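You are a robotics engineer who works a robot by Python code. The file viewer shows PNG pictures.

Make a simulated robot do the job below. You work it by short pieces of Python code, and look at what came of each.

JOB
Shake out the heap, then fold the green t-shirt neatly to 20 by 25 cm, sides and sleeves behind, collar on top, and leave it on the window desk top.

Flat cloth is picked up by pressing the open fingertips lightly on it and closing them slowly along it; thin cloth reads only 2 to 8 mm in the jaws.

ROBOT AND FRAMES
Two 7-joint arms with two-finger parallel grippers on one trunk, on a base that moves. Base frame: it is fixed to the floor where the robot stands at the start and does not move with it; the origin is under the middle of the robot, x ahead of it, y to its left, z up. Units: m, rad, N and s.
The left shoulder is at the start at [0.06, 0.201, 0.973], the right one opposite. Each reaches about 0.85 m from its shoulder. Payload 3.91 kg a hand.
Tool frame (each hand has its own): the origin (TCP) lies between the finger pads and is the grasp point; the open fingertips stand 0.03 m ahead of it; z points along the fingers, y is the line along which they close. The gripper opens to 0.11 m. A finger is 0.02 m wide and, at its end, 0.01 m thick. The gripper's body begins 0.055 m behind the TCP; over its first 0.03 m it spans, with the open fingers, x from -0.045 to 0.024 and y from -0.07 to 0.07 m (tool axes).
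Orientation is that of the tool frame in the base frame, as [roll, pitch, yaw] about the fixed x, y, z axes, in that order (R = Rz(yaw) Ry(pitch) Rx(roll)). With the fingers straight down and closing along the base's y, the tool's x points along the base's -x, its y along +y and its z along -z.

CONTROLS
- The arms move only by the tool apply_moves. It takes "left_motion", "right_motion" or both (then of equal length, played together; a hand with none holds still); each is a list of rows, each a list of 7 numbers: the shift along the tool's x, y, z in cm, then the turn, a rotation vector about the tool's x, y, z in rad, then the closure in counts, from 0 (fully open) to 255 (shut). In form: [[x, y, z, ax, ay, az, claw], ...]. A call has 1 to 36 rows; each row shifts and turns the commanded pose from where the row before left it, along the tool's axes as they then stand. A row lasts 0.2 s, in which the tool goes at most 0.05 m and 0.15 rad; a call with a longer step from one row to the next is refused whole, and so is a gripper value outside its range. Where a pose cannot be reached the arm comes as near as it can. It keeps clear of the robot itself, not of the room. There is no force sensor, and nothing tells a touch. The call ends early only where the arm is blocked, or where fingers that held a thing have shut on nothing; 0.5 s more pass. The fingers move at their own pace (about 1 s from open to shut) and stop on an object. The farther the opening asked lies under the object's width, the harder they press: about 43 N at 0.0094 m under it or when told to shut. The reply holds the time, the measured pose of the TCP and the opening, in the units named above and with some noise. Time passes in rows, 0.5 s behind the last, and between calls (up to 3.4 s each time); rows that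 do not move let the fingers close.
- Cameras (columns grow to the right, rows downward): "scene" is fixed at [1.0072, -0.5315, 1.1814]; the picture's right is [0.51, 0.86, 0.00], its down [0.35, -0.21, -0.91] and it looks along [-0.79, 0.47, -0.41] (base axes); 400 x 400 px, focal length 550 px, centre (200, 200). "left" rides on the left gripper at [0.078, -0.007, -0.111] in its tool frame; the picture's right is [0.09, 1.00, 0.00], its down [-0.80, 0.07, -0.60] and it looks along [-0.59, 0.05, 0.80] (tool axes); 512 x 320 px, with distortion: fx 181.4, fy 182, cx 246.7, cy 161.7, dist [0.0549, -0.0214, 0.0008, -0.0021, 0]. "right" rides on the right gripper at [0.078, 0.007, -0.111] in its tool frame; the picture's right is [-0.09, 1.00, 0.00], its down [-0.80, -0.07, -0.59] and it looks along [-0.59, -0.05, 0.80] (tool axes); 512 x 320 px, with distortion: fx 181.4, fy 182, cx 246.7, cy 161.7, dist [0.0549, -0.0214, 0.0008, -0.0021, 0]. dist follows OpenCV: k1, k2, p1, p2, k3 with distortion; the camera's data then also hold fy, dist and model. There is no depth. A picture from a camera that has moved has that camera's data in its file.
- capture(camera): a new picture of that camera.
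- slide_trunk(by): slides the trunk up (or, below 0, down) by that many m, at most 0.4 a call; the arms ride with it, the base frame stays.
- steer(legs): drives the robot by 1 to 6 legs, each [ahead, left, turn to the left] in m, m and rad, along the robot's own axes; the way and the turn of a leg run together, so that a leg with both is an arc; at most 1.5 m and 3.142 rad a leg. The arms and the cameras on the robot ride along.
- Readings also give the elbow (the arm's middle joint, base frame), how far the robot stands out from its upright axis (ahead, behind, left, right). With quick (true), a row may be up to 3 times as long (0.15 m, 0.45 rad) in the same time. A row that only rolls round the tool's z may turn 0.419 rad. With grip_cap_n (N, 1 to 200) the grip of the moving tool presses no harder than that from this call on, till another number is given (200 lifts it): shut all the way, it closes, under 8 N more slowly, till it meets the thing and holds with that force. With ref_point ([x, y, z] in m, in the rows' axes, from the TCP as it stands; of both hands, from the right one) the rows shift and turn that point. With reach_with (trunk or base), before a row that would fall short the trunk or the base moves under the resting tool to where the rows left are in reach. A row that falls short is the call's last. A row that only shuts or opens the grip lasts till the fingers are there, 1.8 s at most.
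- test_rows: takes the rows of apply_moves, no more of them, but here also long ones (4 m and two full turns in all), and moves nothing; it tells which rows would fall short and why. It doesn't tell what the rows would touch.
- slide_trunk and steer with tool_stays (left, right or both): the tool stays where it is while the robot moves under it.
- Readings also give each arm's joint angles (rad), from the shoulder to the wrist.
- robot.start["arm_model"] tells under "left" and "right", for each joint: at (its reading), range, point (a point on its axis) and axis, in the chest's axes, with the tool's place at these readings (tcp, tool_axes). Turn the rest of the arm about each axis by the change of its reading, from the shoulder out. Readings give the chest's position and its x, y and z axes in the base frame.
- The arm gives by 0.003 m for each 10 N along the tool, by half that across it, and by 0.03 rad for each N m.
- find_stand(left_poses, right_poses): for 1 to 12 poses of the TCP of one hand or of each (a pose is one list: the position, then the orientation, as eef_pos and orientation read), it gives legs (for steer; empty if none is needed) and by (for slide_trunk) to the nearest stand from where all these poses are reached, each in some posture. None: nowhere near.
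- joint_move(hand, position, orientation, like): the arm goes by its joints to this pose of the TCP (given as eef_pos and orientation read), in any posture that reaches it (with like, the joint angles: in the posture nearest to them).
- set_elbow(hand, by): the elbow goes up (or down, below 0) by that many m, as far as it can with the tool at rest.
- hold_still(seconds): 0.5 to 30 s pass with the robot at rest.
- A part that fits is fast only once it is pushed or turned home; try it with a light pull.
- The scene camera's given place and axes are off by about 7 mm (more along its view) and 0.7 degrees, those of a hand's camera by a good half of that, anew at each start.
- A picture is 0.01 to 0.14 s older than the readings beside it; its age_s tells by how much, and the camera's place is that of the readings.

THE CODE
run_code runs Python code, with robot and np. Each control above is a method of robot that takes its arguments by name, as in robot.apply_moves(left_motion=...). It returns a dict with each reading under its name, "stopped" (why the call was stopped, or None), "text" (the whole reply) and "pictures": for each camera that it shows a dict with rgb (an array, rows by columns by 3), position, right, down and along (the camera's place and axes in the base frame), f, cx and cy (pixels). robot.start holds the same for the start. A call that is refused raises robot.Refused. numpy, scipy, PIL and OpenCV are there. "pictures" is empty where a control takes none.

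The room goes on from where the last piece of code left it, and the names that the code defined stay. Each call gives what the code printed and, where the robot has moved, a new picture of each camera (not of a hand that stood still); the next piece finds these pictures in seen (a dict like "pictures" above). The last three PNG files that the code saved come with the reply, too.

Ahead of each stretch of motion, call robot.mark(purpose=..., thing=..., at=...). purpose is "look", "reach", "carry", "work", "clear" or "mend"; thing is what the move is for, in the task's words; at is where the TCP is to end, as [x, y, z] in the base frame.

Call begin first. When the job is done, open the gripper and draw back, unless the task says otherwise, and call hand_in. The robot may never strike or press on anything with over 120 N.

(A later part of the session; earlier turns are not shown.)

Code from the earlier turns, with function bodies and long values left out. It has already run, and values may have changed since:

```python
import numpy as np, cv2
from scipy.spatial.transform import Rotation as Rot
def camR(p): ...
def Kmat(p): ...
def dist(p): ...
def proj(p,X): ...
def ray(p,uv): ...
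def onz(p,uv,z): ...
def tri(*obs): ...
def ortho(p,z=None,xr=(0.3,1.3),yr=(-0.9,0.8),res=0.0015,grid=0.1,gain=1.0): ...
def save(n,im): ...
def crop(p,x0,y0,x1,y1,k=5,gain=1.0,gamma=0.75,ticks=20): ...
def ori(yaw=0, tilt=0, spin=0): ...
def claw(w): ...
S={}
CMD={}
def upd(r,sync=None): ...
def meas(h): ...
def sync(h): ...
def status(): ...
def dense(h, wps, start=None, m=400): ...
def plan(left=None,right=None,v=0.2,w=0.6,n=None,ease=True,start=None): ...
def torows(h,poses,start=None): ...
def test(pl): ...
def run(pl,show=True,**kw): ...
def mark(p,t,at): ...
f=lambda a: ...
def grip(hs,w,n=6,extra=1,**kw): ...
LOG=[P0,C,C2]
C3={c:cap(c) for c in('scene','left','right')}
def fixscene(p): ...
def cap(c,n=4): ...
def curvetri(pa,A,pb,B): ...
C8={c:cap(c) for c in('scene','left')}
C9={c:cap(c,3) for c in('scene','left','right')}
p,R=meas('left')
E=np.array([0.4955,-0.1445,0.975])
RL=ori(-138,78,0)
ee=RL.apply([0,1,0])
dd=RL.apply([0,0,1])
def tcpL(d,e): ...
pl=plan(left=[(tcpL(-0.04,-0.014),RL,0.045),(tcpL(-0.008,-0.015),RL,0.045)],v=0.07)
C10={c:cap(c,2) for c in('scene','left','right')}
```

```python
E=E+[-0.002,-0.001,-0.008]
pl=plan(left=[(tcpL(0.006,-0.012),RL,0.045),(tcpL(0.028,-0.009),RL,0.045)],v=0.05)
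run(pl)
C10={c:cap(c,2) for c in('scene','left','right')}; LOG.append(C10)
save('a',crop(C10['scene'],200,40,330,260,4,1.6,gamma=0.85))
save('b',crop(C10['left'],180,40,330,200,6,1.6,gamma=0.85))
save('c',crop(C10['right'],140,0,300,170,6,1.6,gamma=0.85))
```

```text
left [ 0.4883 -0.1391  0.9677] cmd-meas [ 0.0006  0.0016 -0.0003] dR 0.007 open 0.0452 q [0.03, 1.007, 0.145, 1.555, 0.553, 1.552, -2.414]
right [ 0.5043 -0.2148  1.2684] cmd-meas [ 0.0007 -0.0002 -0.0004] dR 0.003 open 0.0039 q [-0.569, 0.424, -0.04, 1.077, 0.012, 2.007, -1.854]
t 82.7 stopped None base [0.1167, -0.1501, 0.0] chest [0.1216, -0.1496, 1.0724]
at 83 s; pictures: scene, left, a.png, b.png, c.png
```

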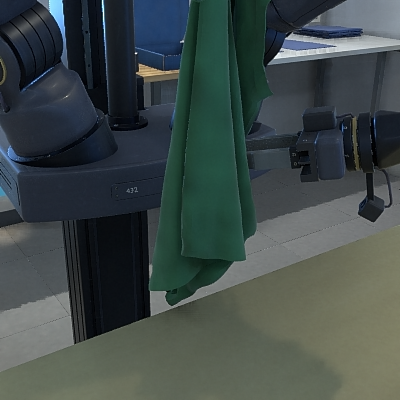

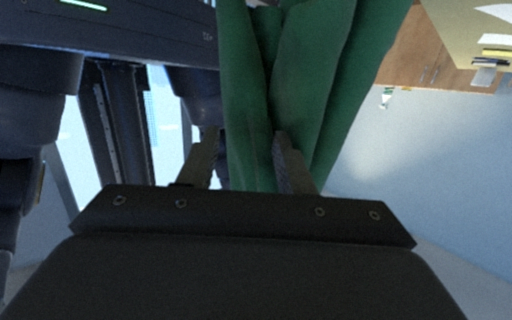

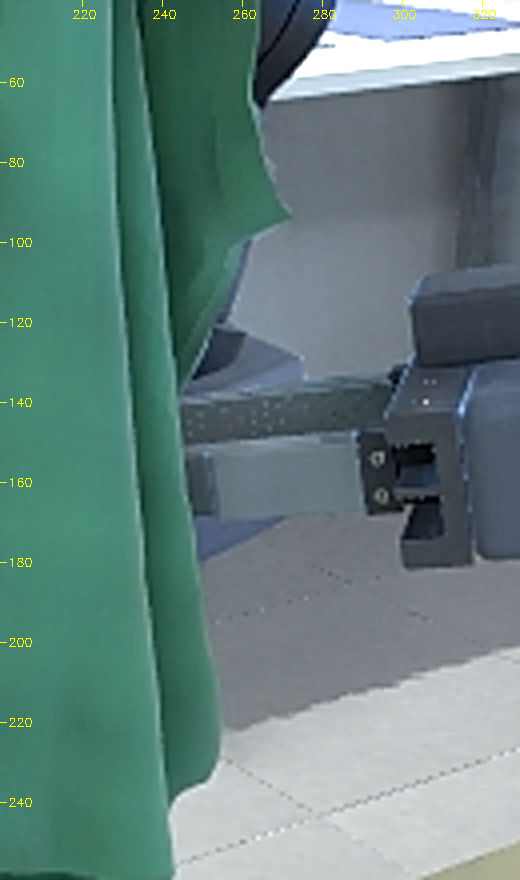

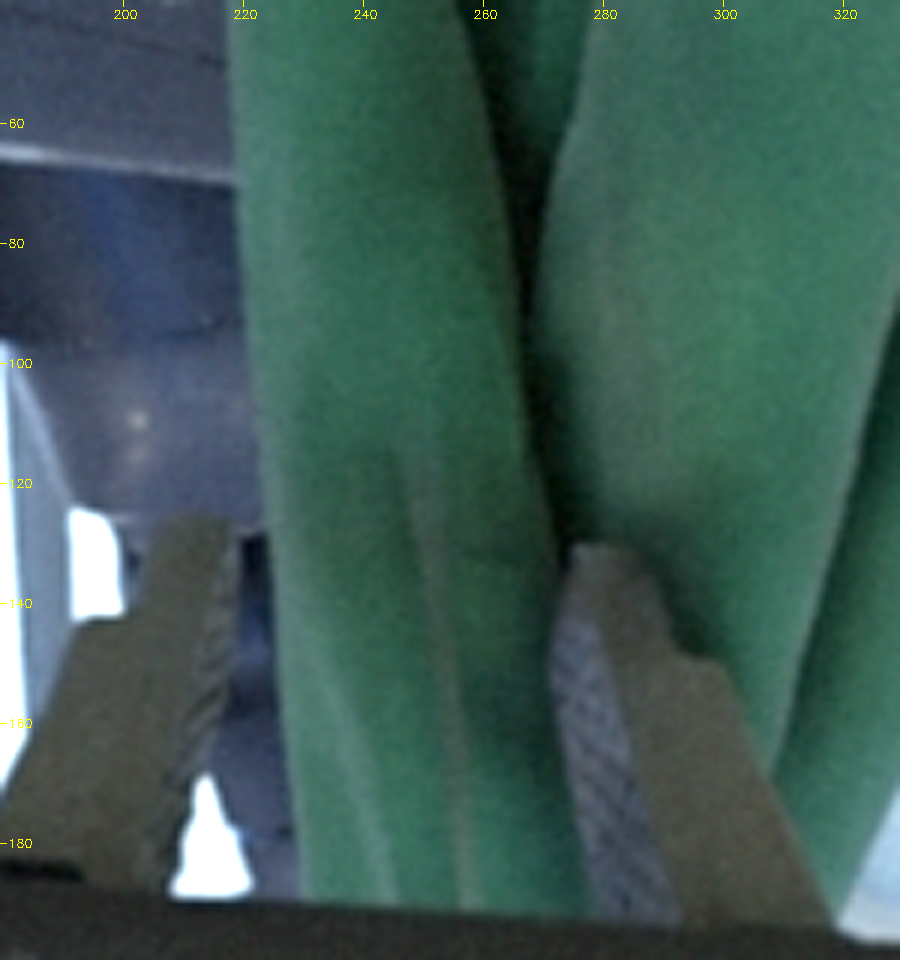

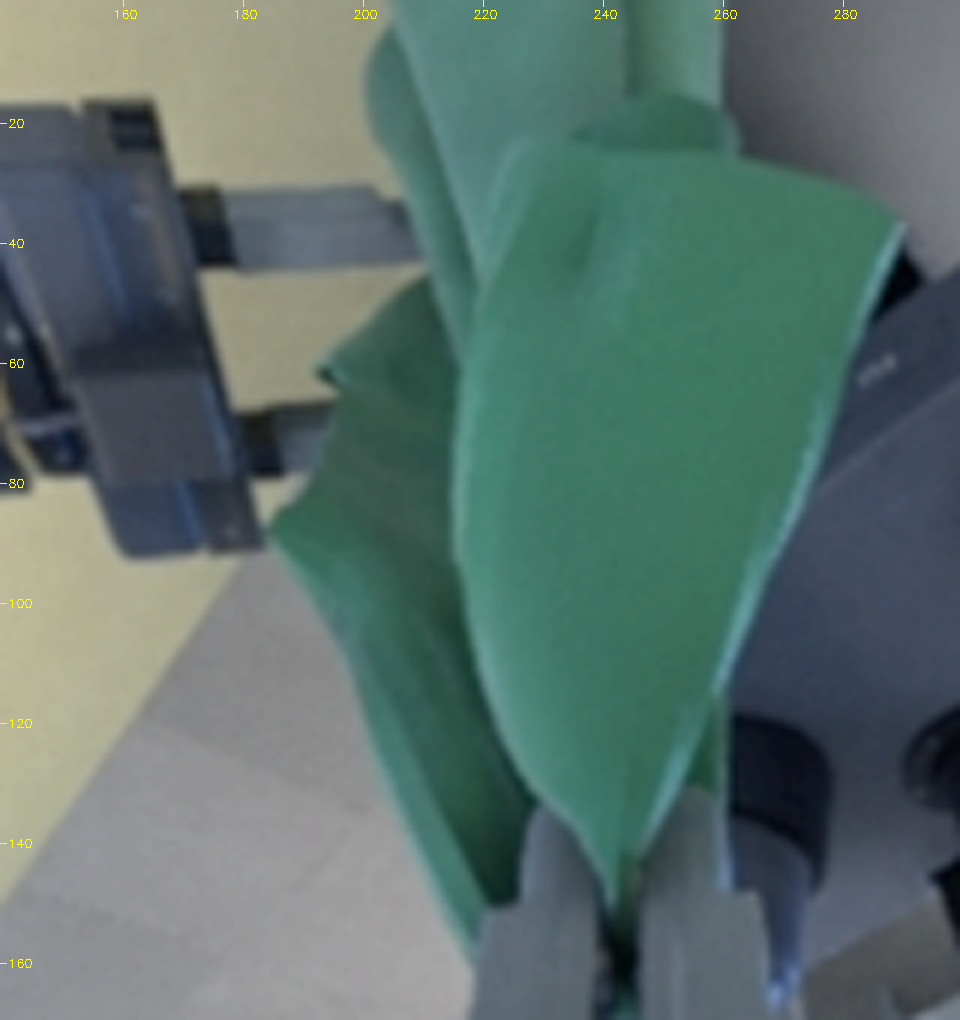

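```python
pl=plan(left=[(tcpL(0.032,-0.009),RL,0.028),(tcpL(0.036,-0.009),RL,0.022)],n=5,ease=False)
run(pl,show=False)
grip(['left'],0,n=3,extra=1)
C10={c:cap(c,2) for c in('scene','left','right')}; LOG.append(C10)
save('a',crop(C10['scene'],200,40,330,260,4,1.6,gamma=0.85))
save('b',crop(C10['left'],180,40,330,200,6,1.6,gamma=0.85))
```

```text
left [ 0.4821 -0.1442  0.966 ] cmd-meas [ 0.001   0.0015 -0.0002] dR 0.004 open 0.0023 q [0.024, 1.004, 0.152, 1.581, 0.557, 1.524, -2.419]
right [ 0.5043 -0.2148  1.2684] cmd-meas [ 0.0007 -0.0002 -0.0004] dR 0.003 open 0.0039 q [-0.569, 0.424, -0.04, 1.077, 0.012, 2.007, -1.854]
t 87.6 stopped None base [0.1167, -0.1501, 0.0] chest [0.1216, -0.1496, 1.0724]
at 88 s; pictures: scene, left, a.png, b.png
```

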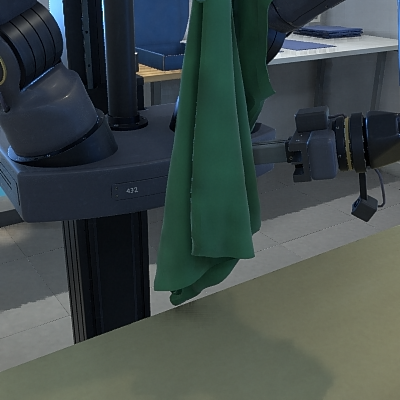

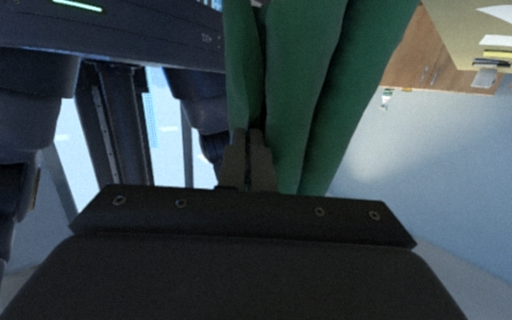

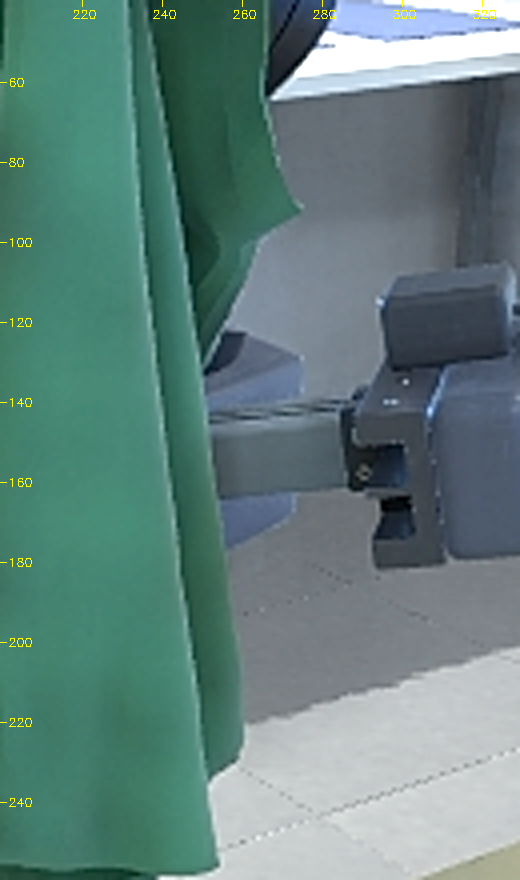

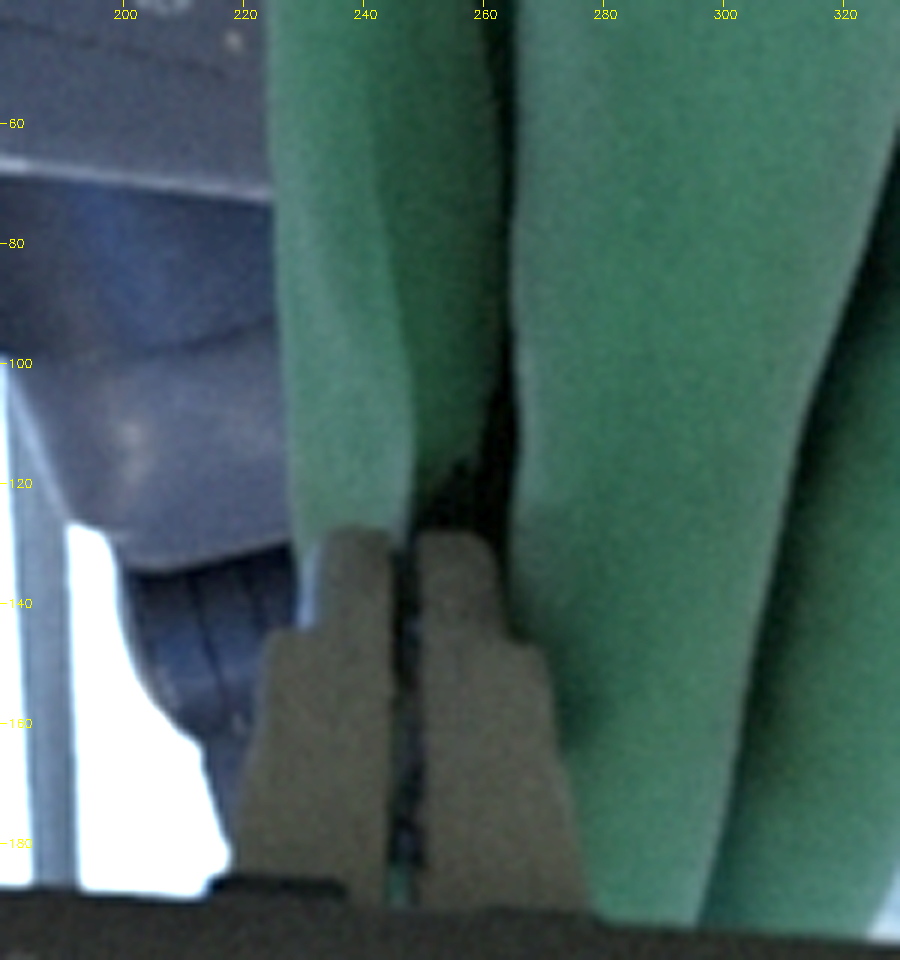

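```python
def T(tip,R,w=None): return (np.array(tip,float)-R.apply([0,0,0.03]),R,w)
def tipof(h,cmd=True):
    p,R=(CMD[h][0],CMD[h][1]) if cmd else meas(h); return p+R.apply([0,0,0.03])
print(tipof('left'),tipof('right'))
rt=np.array([[0.505,-0.235,1.25],[0.525,-0.275,1.245],[0.54,-0.305,1.23],[0.55,-0.31,1.22]])
rel=np.array([[-0.015,0.125,-0.245],[0,0.215,-0.165],[0,0.26,-0.075],[0,0.275,0]])
RR=[ori(135,20,-12),ori(112,22,-6),ori(97,22,0),ori(90,20,0)]
RLs=[ori(-125,70,0),ori(-108,55,0),ori(-96,37,0),ori(-90,20,0)]
pl=plan(left=[T(a+b,R) for a,b,R in zip(rt,rel,RLs)],right=[T(a,R) for a,R in zip(rt,RR)],v=0.13,w=0.5)
print([round(float(np.linalg.norm((a[0]+a[1].apply([0,0,.03]))-(b[0]+b[1].apply([0,0,.03])))),3) for a,b in zip(pl['left'],pl['right'])])
test(pl)
mark('work','green t-shirt, spread it by its shoulders',pl['left'][-1][0])
run(pl)
C11={c:cap(c,2) for c in('scene','left','right')}; LOG.append(C11)
save('a',crop(C11['scene'],50,0,400,400,3,1.5,gamma=0.85))
```

```text
[ 0.4613 -0.1624  0.9595] [ 0.4957 -0.2107  1.2398]
[0.285, 0.281, 0.278, 0.274, 0.272, 0.272, 0.272, 0.27, 0.27, 0.271, 0.271, 0.27, 0.271, 0.274, 0.275]
every row is in reach
left [ 0.5502 -0.0254  1.2488] cmd-meas [-0.0002  0.0007 -0.0006] dR 0.01 open 0.0023 q [-0.325, 0.243, 0.024, 1.278, -0.003, 1.625, -1.215]
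right [ 0.5488 -0.3192  1.249 ] cmd-meas [ 0.0012 -0.0011 -0.0008] dR 0.003 open 0.0039 q [-0.419, 0.204, -0.223, 1.278, 0.042, 1.662, -1.367]
t 91.0 stopped None base [0.1167, -0.1501, 0.0] chest [0.121, -0.1498, 1.0732]
at 91 s; pictures: scene, right, left, a.png
```

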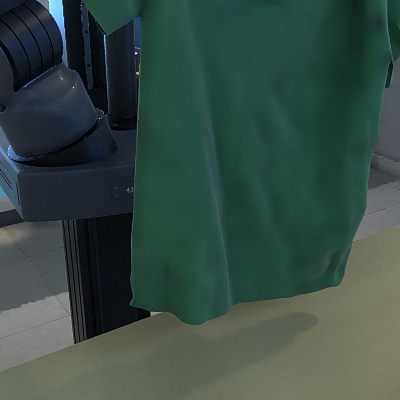

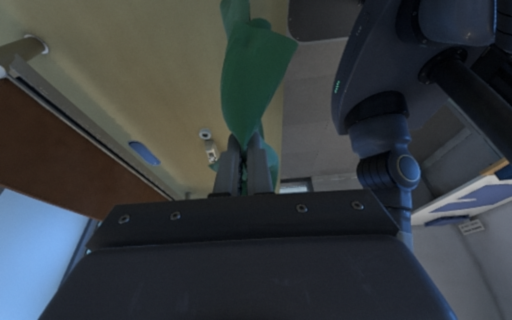

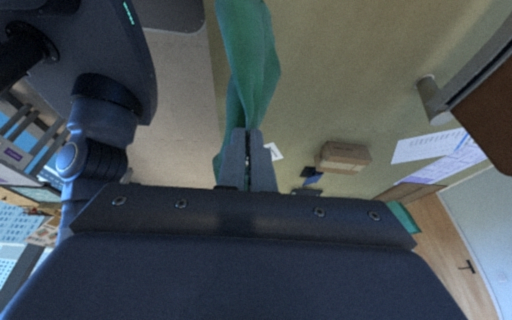

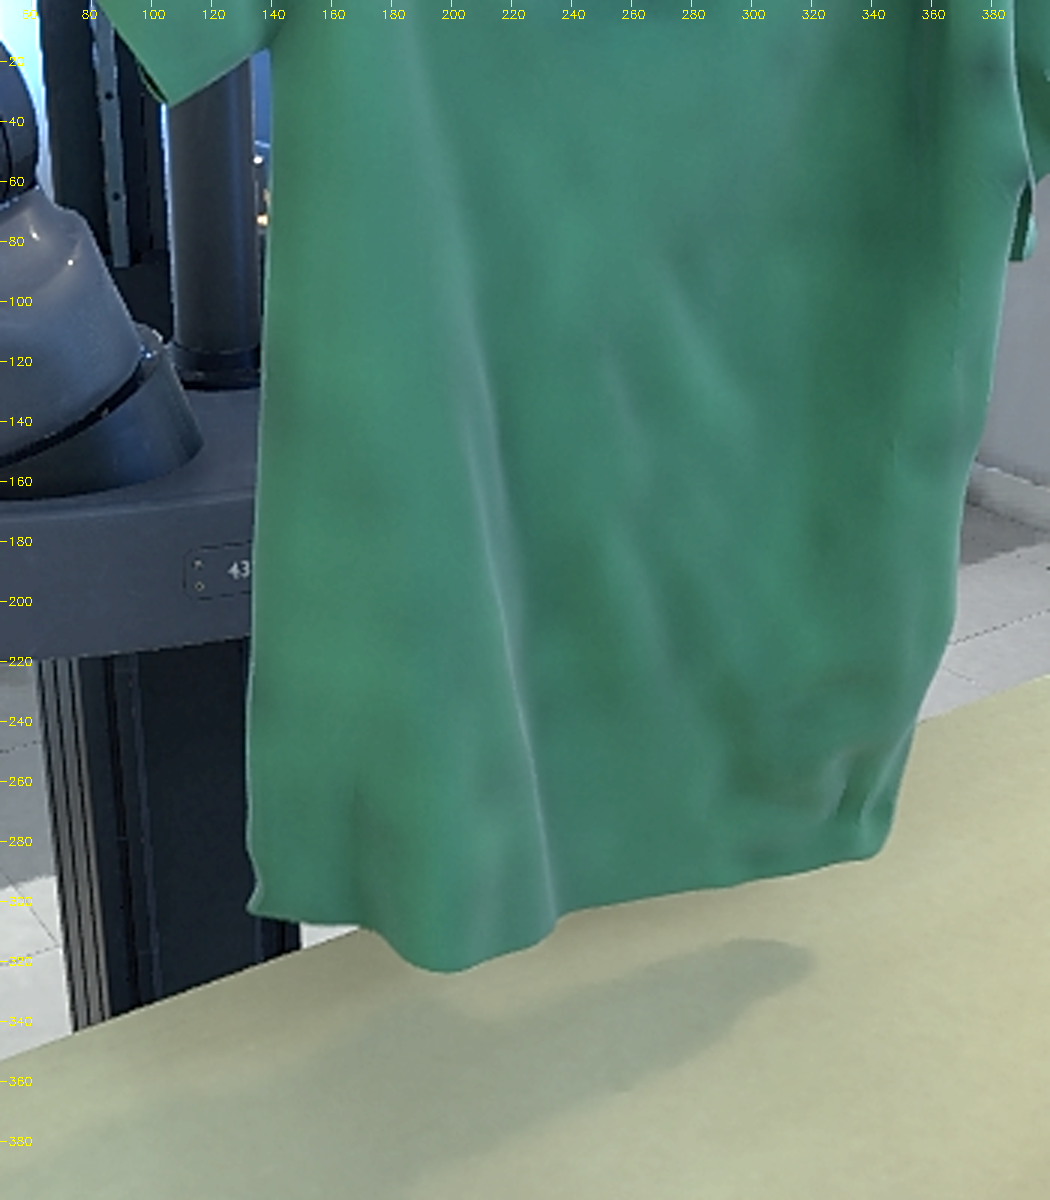

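```python
def onx(p,uv,x):
    d=ray(p,uv); return p['position']+d*(x-p['position'][0])/d[0]
for uv in[(133,303),(198,323),(235,305),(342,285),(140,15),(390,62),(106,35),(368,200),(134,200)]: print(uv,onx(C11['scene'],uv,0.55))
save('b',crop(C11['left'],170,0,330,200,5,1.6,gamma=0.85))
save('c',crop(C11['right'],170,0,330,200,5,1.6,gamma=0.85))
save('a',crop(C11['scene'],260,180,400,320,7,1.6,gamma=1.0))
```

```text
(133, 303) [ 0.55   -0.3429  0.851 ]
(198, 323) [ 0.55   -0.2634  0.796 ]
(235, 305) [ 0.55   -0.2118  0.803 ]
(342, 285) [ 0.55   -0.0337  0.7739]
(140, 15) [ 0.55   -0.3211  1.1394]
(390, 62) [0.55   0.0021 1.0724]
(106, 35) [ 0.55   -0.3535  1.1246]
(368, 200) [ 0.55   -0.0043  0.8948]
(134, 200) [ 0.55   -0.3357  0.9679]
at 91 s; pictures: b.png, c.png, a.png
```

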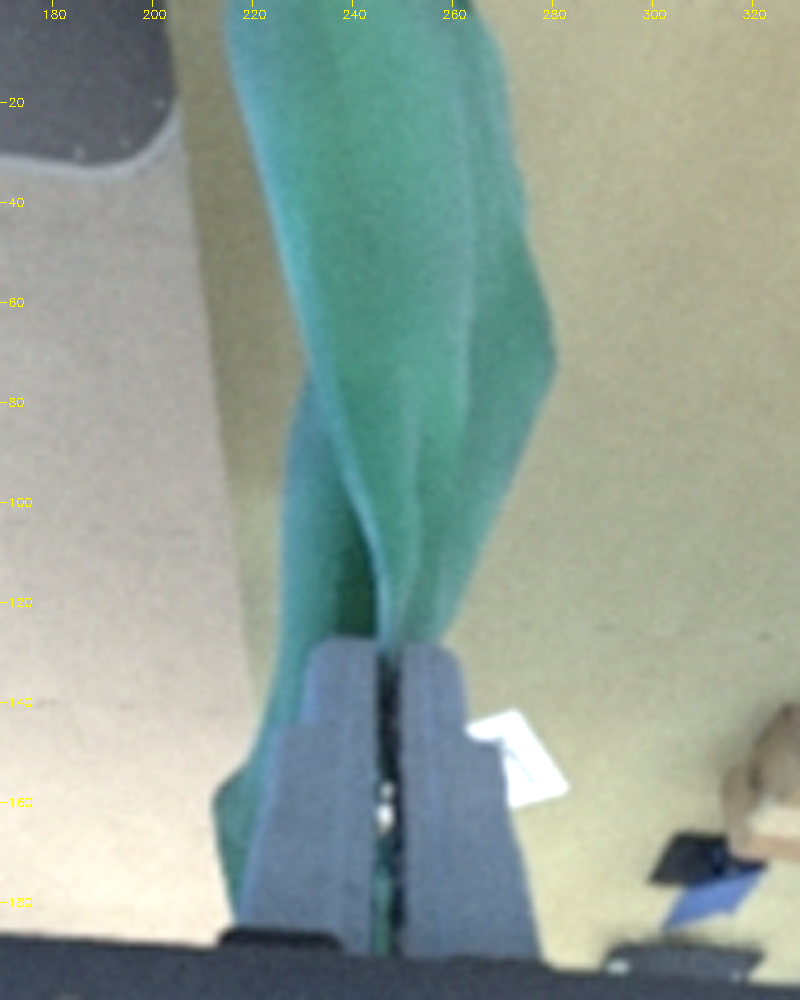

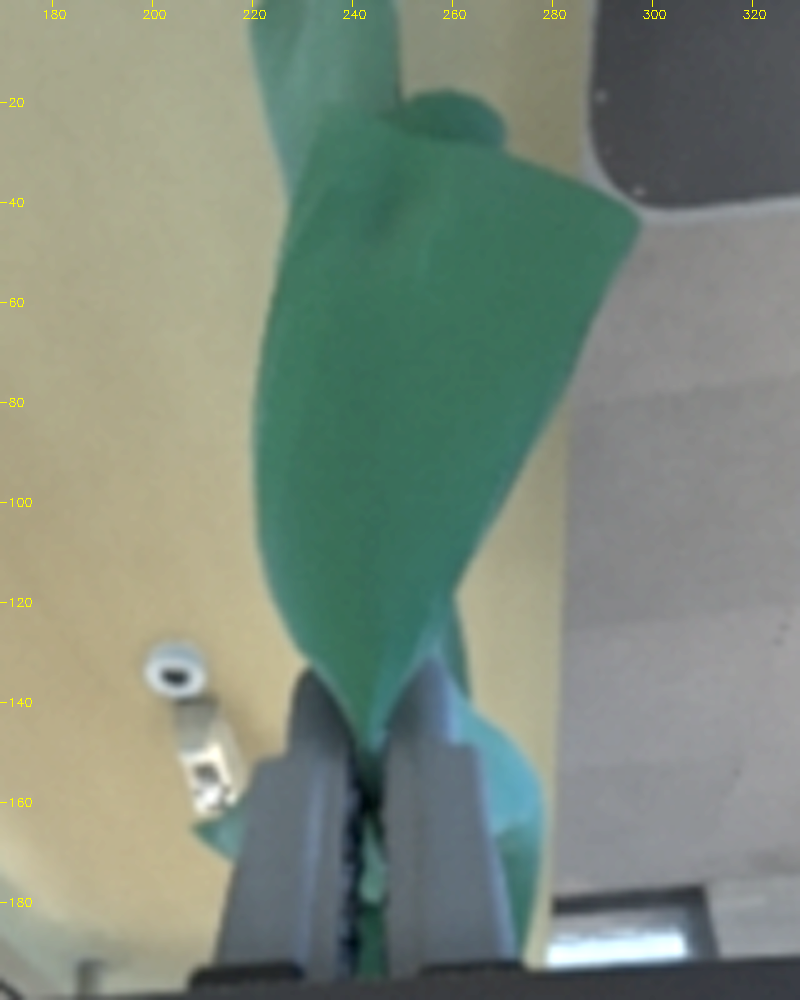

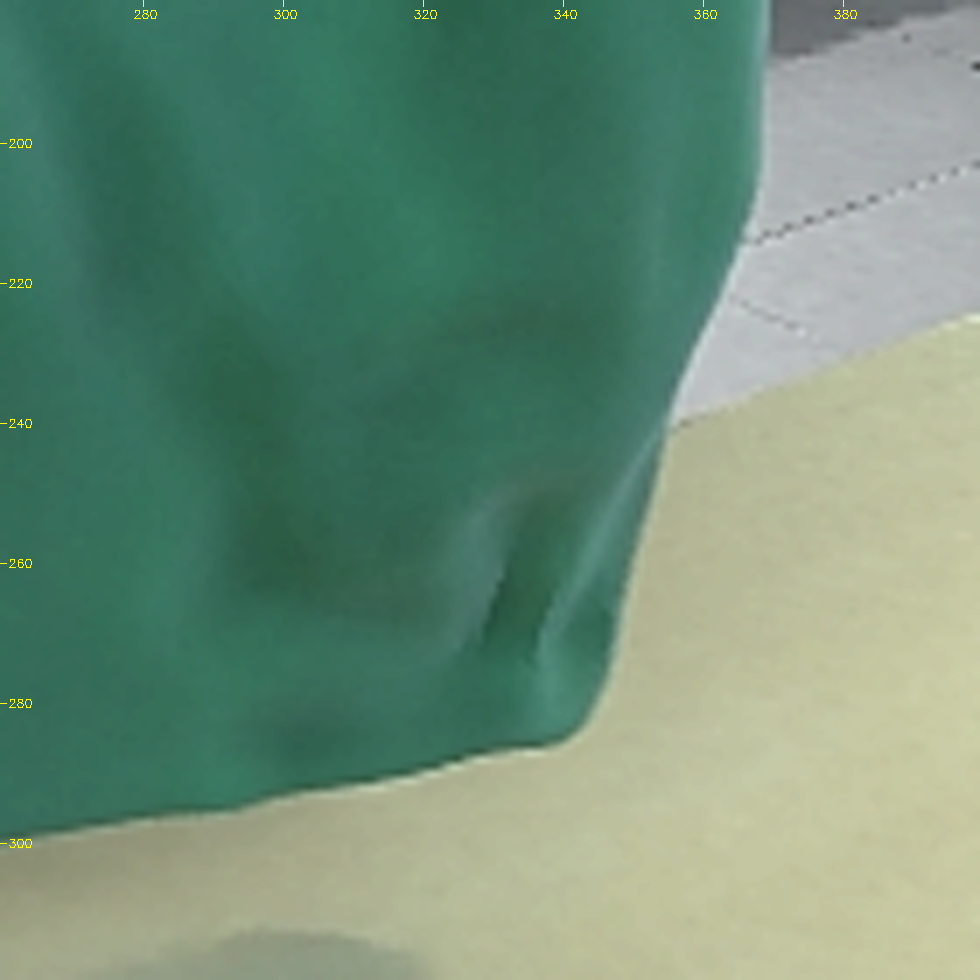

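```python
ims=[]
for z in(0.15,0.25):
    ims.append(np.hstack([ortho(p,z=z,xr=(0.0,0.7),yr=(-0.6,0.3),res=0.002,gain=1.6) for p in(C3['left'],C11['right'],C11['left'])]))
save('a',np.vstack(ims))
ZT=0.738
save('b',np.hstack([ortho(p,xr=(0.35,1.35),yr=(-0.7,0.5),res=0.002,gain=1.3) for p in(C11['left'],C11['right'])]))
L0,RL0=CMD['left'][0]+[0,0.004,0],CMD['left'][1]; R0p,RR0=CMD['right'][0]+[0,-0.004,0],CMD['right'][1]
off=[(0.0,0.02),(0.03,0.06),(0.07,0.085),(0.01,0.0),(0.07,0.085),(0.01,0.0),(0.07,0.085),(0.01,0.0),(0.02,0.01),(0.02,0.01)]
pl={'left':[(L0+[a,0,b],RL0,255.) for a,b in off],'right':[(R0p+[a,0,b],RR0,255.) for a,b in off]}
test(pl)
```

```text
left hand would fall short: row 3, 5, 7 (row 3: joint 6 at its end (1 is at the shoulder); short by 0.008 m and 0.0 rad; another posture of the arm reaches the last pose; with reach_with the robot looks for a place from which the rows are in reach)
right hand would fall short: row 3, 5, 7 (row 3: joint 6 at its end (1 is at the shoulder); short by 0.015 m and 0.0 rad; another posture of the arm reaches the last pose; with reach_with the robot looks for a place from which the rows are in reach)
at 94 s; pictures: scene, a.png, b.png
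```

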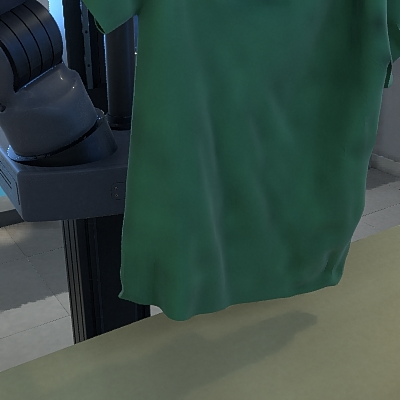

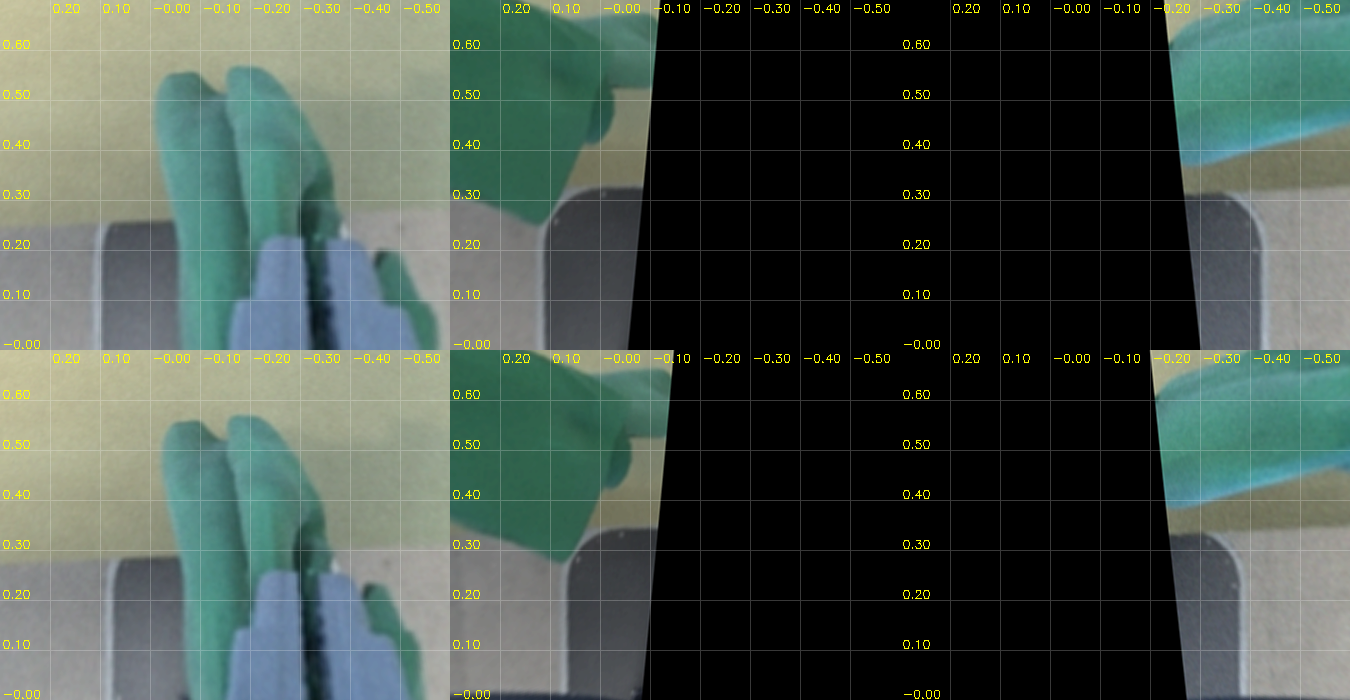

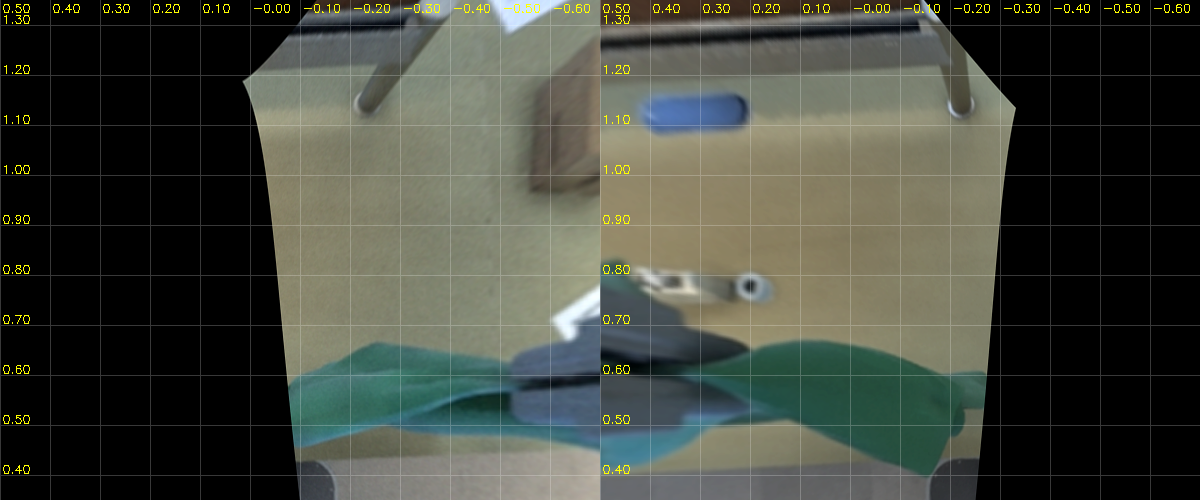

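```python
def fw(phi,R): return Rot.from_euler('y',-phi,degrees=True)*R
def pose(tip,R,c=255.): return (np.array(tip,float)-R.apply([0,0,0.03]),R,c)
seq=[(0.56,1.23,6),(0.59,1.255,16),(0.64,1.29,32),(0.58,1.225,12),(0.64,1.29,32),(0.58,1.225,12),(0.64,1.29,32),(0.59,1.23,14),(0.59,1.225,14),(0.59,1.225,14)]
pl={'left':[pose([x,-0.031,z],fw(f,ori(-90,20))) for x,z,f in seq],'right':[pose([x,-0.314,z],fw(f,ori(90,20))) for x,z,f in seq]}
t=test(pl)
assert 'every row' in t['text']
mark('work','shake out the green t-shirt',pl['left'][-1][0])
run(pl,quick=True)
r=robot.hold_still(seconds=1.5); upd(r)
C12={c:cap(c,2) for c in('scene',)}
save('a',crop(C12['scene'],50,0,400,400,3,1.5,gamma=0.85))
```

```text
every row is in reach
left [ 0.5841 -0.0217  1.2523] cmd-meas [-0.0009  0.001   0.0001] dR 0.006 open 0.0023 q [-0.305, 0.199, 0.047, 1.333, -0.075, 1.389, -1.297]
right [ 0.5815 -0.3242  1.2527] cmd-meas [ 0.0017 -0.0001 -0.0003] dR 0.006 open 0.0039 q [-0.389, 0.159, -0.183, 1.332, -0.01, 1.424, -1.438]
t 97.6 stopped None base [0.1167, -0.1501, 0.0] chest [0.1209, -0.1498, 1.0732]
at 99 s; pictures: scene, right, left, a.png
```

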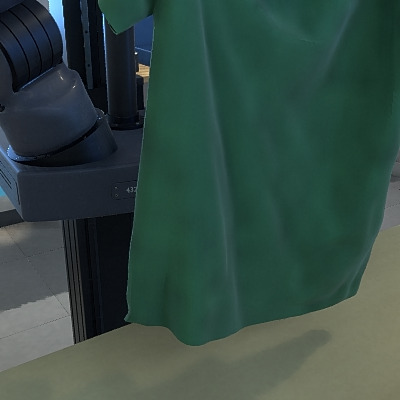

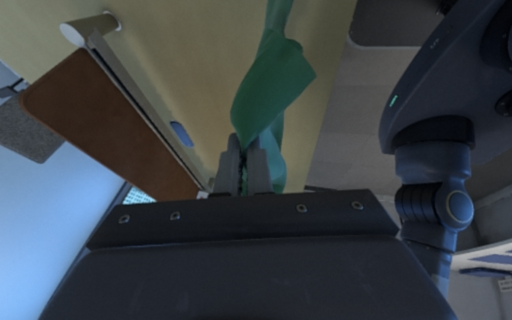

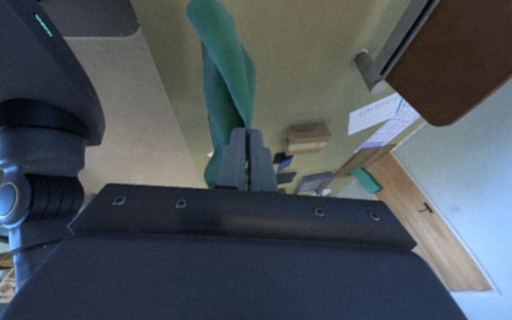

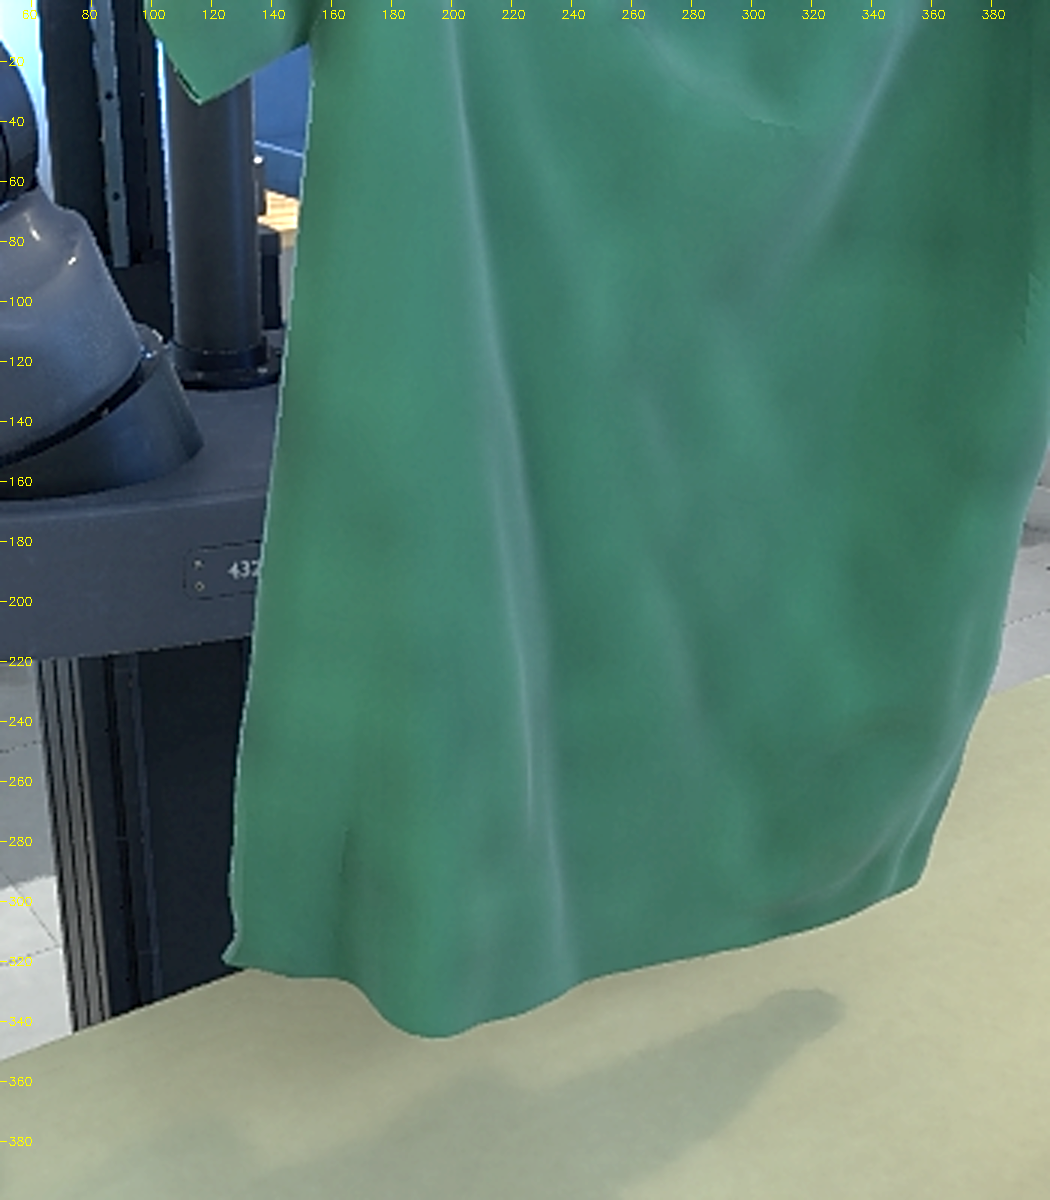

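```python
TH=np.radians(2.7); O=np.array([0.431,-0.12,0]); RD=Rot.from_euler('z',TH)
def D(u,v,z): return O+RD.apply([u,v,z])
def toD(p): return RD.inv().apply(np.array(p)-O)
def steer_to(u,v,head=TH,**kw):
    x,y,h=S['robot x, y, heading']; t=D(u,v,0); dh=head-h
    d=Rot.from_euler('z',-(h+dh/2)).apply([t[0]-x,t[1]-y,0])
    r=robot.steer(legs=[[float(d[0]),float(d[1]),float(dh)]],**kw); upd(r); sync('left'); sync('right'); status(); return r
mark('work','green t-shirt, hang it square',[0.58,-0.02,1.28])
pl=plan(left=[T([0.58,-0.038,1.25],fw(12,ori(-90,20)))],right=[T([0.58,-0.316,1.197],fw(12,ori(90,20)))],v=0.05)
run(pl)
mark('carry','green t-shirt to the window desk top',D(0.05,0.14,0.78))
steer_to(-0.26,0,tool_stays='both')
C12={c:cap(c,2) for c in('scene',)}
save('a',crop(C12['scene'],50,0,400,400,3,1.5,gamma=0.85))
```

```text
left [ 0.5744 -0.0282  1.2766] cmd-meas [-0.0003  0.0005  0.001 ] dR 0.001 open 0.0023 q [-0.339, 0.213, 0.063, 1.246, -0.086, 1.499, -1.246]
right [ 0.5728 -0.3252  1.2252] cmd-meas [ 0.0013 -0.0011 -0.0006] dR 0.006 open 0.0039 q [-0.372, 0.141, -0.188, 1.429, 0.0, 1.375, -1.45]
t 101.0 stopped None base [0.1167, -0.1501, 0.0] chest [0.121, -0.1498, 1.0732]
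left [ 0.5736 -0.028   1.2773] cmd-meas [0. 0. 0.] dR 0.0 open 0.0023 q [-0.419, 0.127, 0.119, 1.384, -0.094, 1.468, -1.147]
right [ 0.5724 -0.325   1.2247] cmd-meas [0. 0. 0.] dR 0.0 open 0.0039 q [-0.358, -0.072, -0.195, 1.611, -0.049, 1.391, -1.433]
t 103.0 stopped None base [0.1749, -0.1318, 0.045] chest [0.1741, -0.1317, 1.0732]
at 103 s; pictures: scene, right, left, a.png
```

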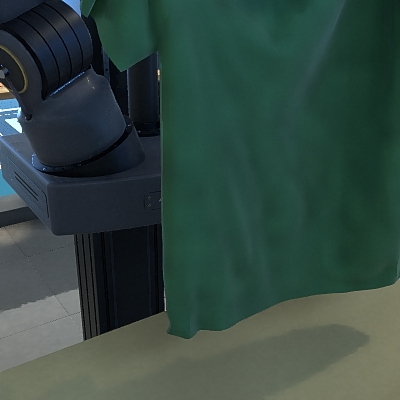

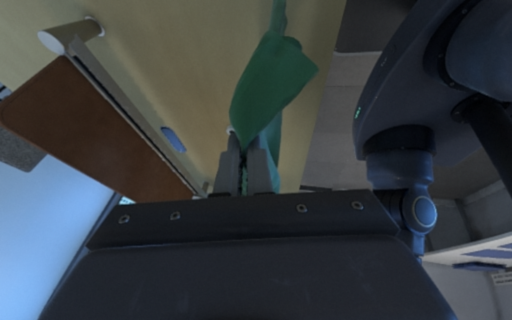

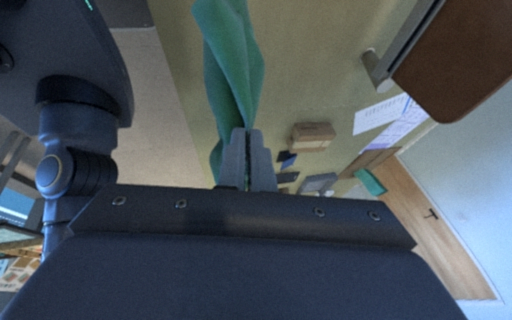

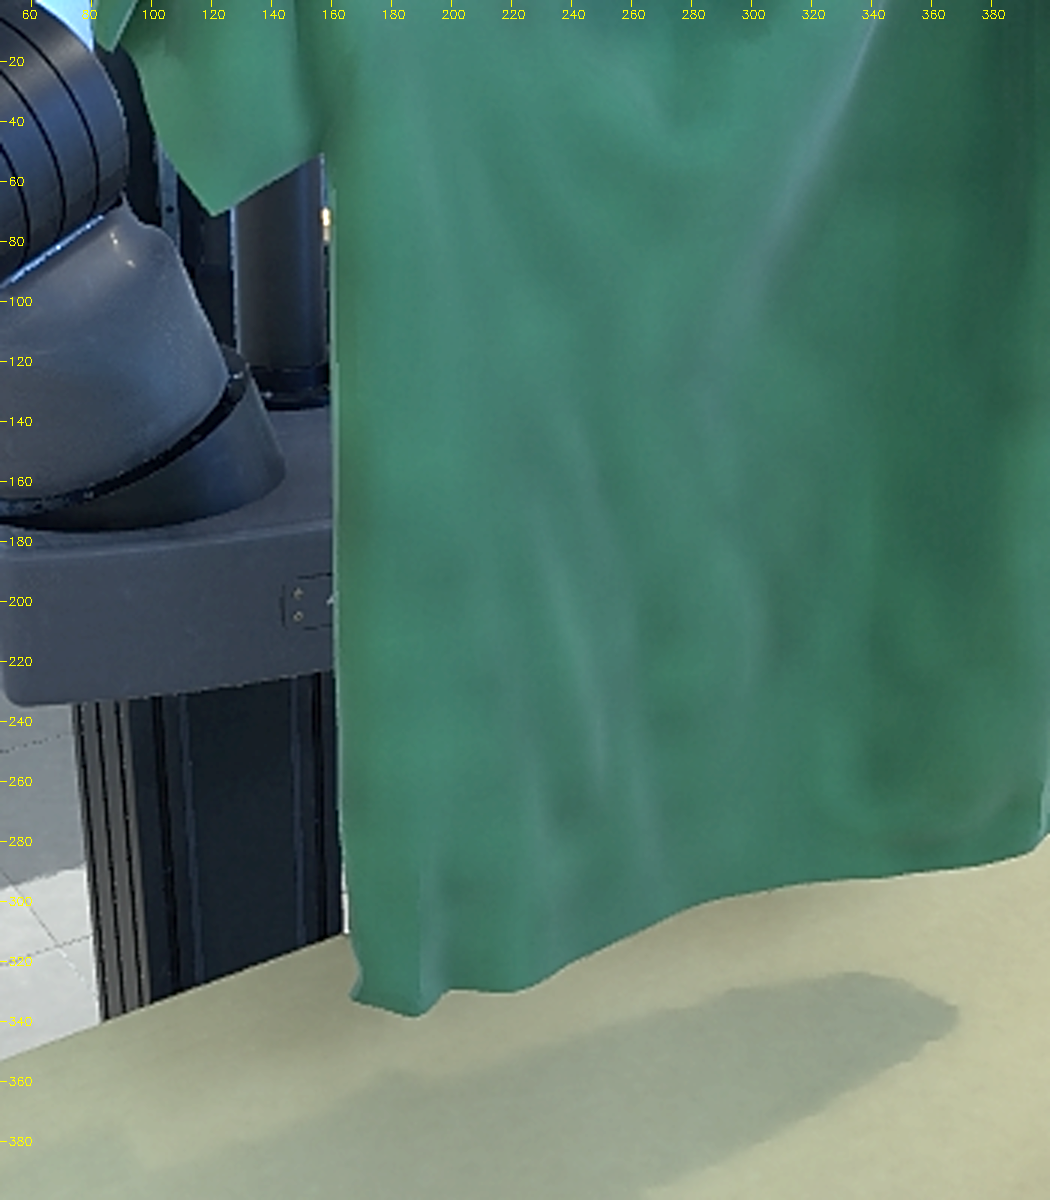

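```python
for uv in[(167,332),(188,338),(220,330),(290,298),(395,282),(157,50)]: print(uv,onx(C12['scene'],uv,0.58))
def RDo(phi,yaw,tilt,spin=0): return RD*fw(phi,ori(yaw,tilt,spin))
def laypath(endphi=20,endtilt=20,uf=0.51):
    # left tip u,z ; angle of the cloth at the hands ; roll
    W=[(0.33,1.245,90,30),(uf-0.02,1.225,90,48),(uf,1.185,90,48),(uf-0.05,1.13,82,46),(0.33,1.02,68,40),(0.21,0.91,52,32),(0.11,0.815,30,endphi+4),(0.04,0.765,3,endphi)]
    Lw=[];Rw=[]
    for i,(u,z,a,f) in enumerate(W):
        a=np.radians(a); v0=0.0 if i else -0.025; tl=20 if i<5 else endtilt
        Lw.append(T(D(u,v0+0.139,z),RDo(f,-90,tl))); Rw.append(T(D(u+0.053*np.cos(a),v0-0.139,z-0.053*np.sin(a)),RDo(f,90,tl)))
    return plan(left=Lw,right=Rw,v=0.16,w=0.5)
for e in((30,20),(20,20),(10,20),(30,35)):
    pl=laypath(*e); print(e,len(pl['left']))
    try: test({h:x[::2][:-1]+[x[-1]] for h,x in pl.items()})
    except robot.Refused as ex: print(ex)
```

```text
(167, 332) [ 0.58   -0.3189  0.8239]
(188, 338) [ 0.58   -0.2936  0.8063]
(220, 330) [ 0.58   -0.2523  0.8011]
(290, 298) [ 0.58   -0.1524  0.81  ]
(395, 282) [0.58   0.0375 0.7722]
(157, 50) [ 0.58   -0.3205  1.1135]
(30, 20) 33
left hand would fall short: row 17 (row 17: the arm would meet the robot's body; short by 0.012 m and 0.017 rad; the last pose is in reach with the trunk moved by -0.25 m; with reach_with the robot looks for a place from which the rows are in reach)
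(20, 20) 33
every row is in reach
(10, 20) 33
every row is in reach
(30, 35) 33
every row is in reach
at 104 s; pictures: scene
```

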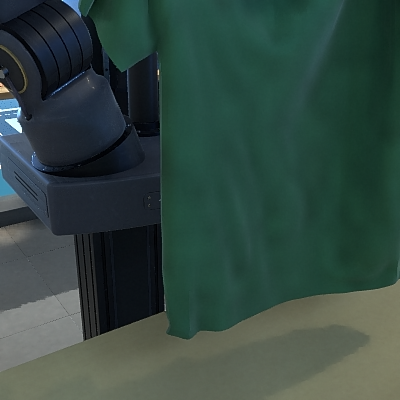

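```python
pl=laypath(22,22); 
t=test(pl); assert 'every row' in t['text']
mark('carry','green t-shirt, lay it face down on the window desk top',pl['left'][-1][0])
run(pl)
C13={c:cap(c,3) for c in('scene','left','right')}; LOG.append(C13)
save('a',crop(C13['scene'],0,150,400,400,3,1.4,gamma=0.85))
save('b',np.hstack([ortho(p,xr=(0.35,1.05),yr=(-0.5,0.25),res=0.0015,gain=1.3) for p in(C13['left'],C13['right'])]))
```

```text
every row is in reach
left [0.4535 0.0309 0.7912] cmd-meas [-0.      0.0006 -0.0004] dR 0.003 open 0.0023 q [0.469, 0.927, 0.105, 2.557, -0.182, -0.653, -1.965]
right [ 0.521  -0.2651  0.7879] cmd-meas [-0.0005 -0.0011  0.0001] dR 0.006 open 0.0039 q [0.552, 0.909, 0.274, 2.402, 0.037, -0.461, -2.157]
t 111.7 stopped None base [0.1749, -0.1319, 0.045] chest [0.1745, -0.1315, 1.073]
at 112 s; pictures: scene, right, left, a.png, b.png
```

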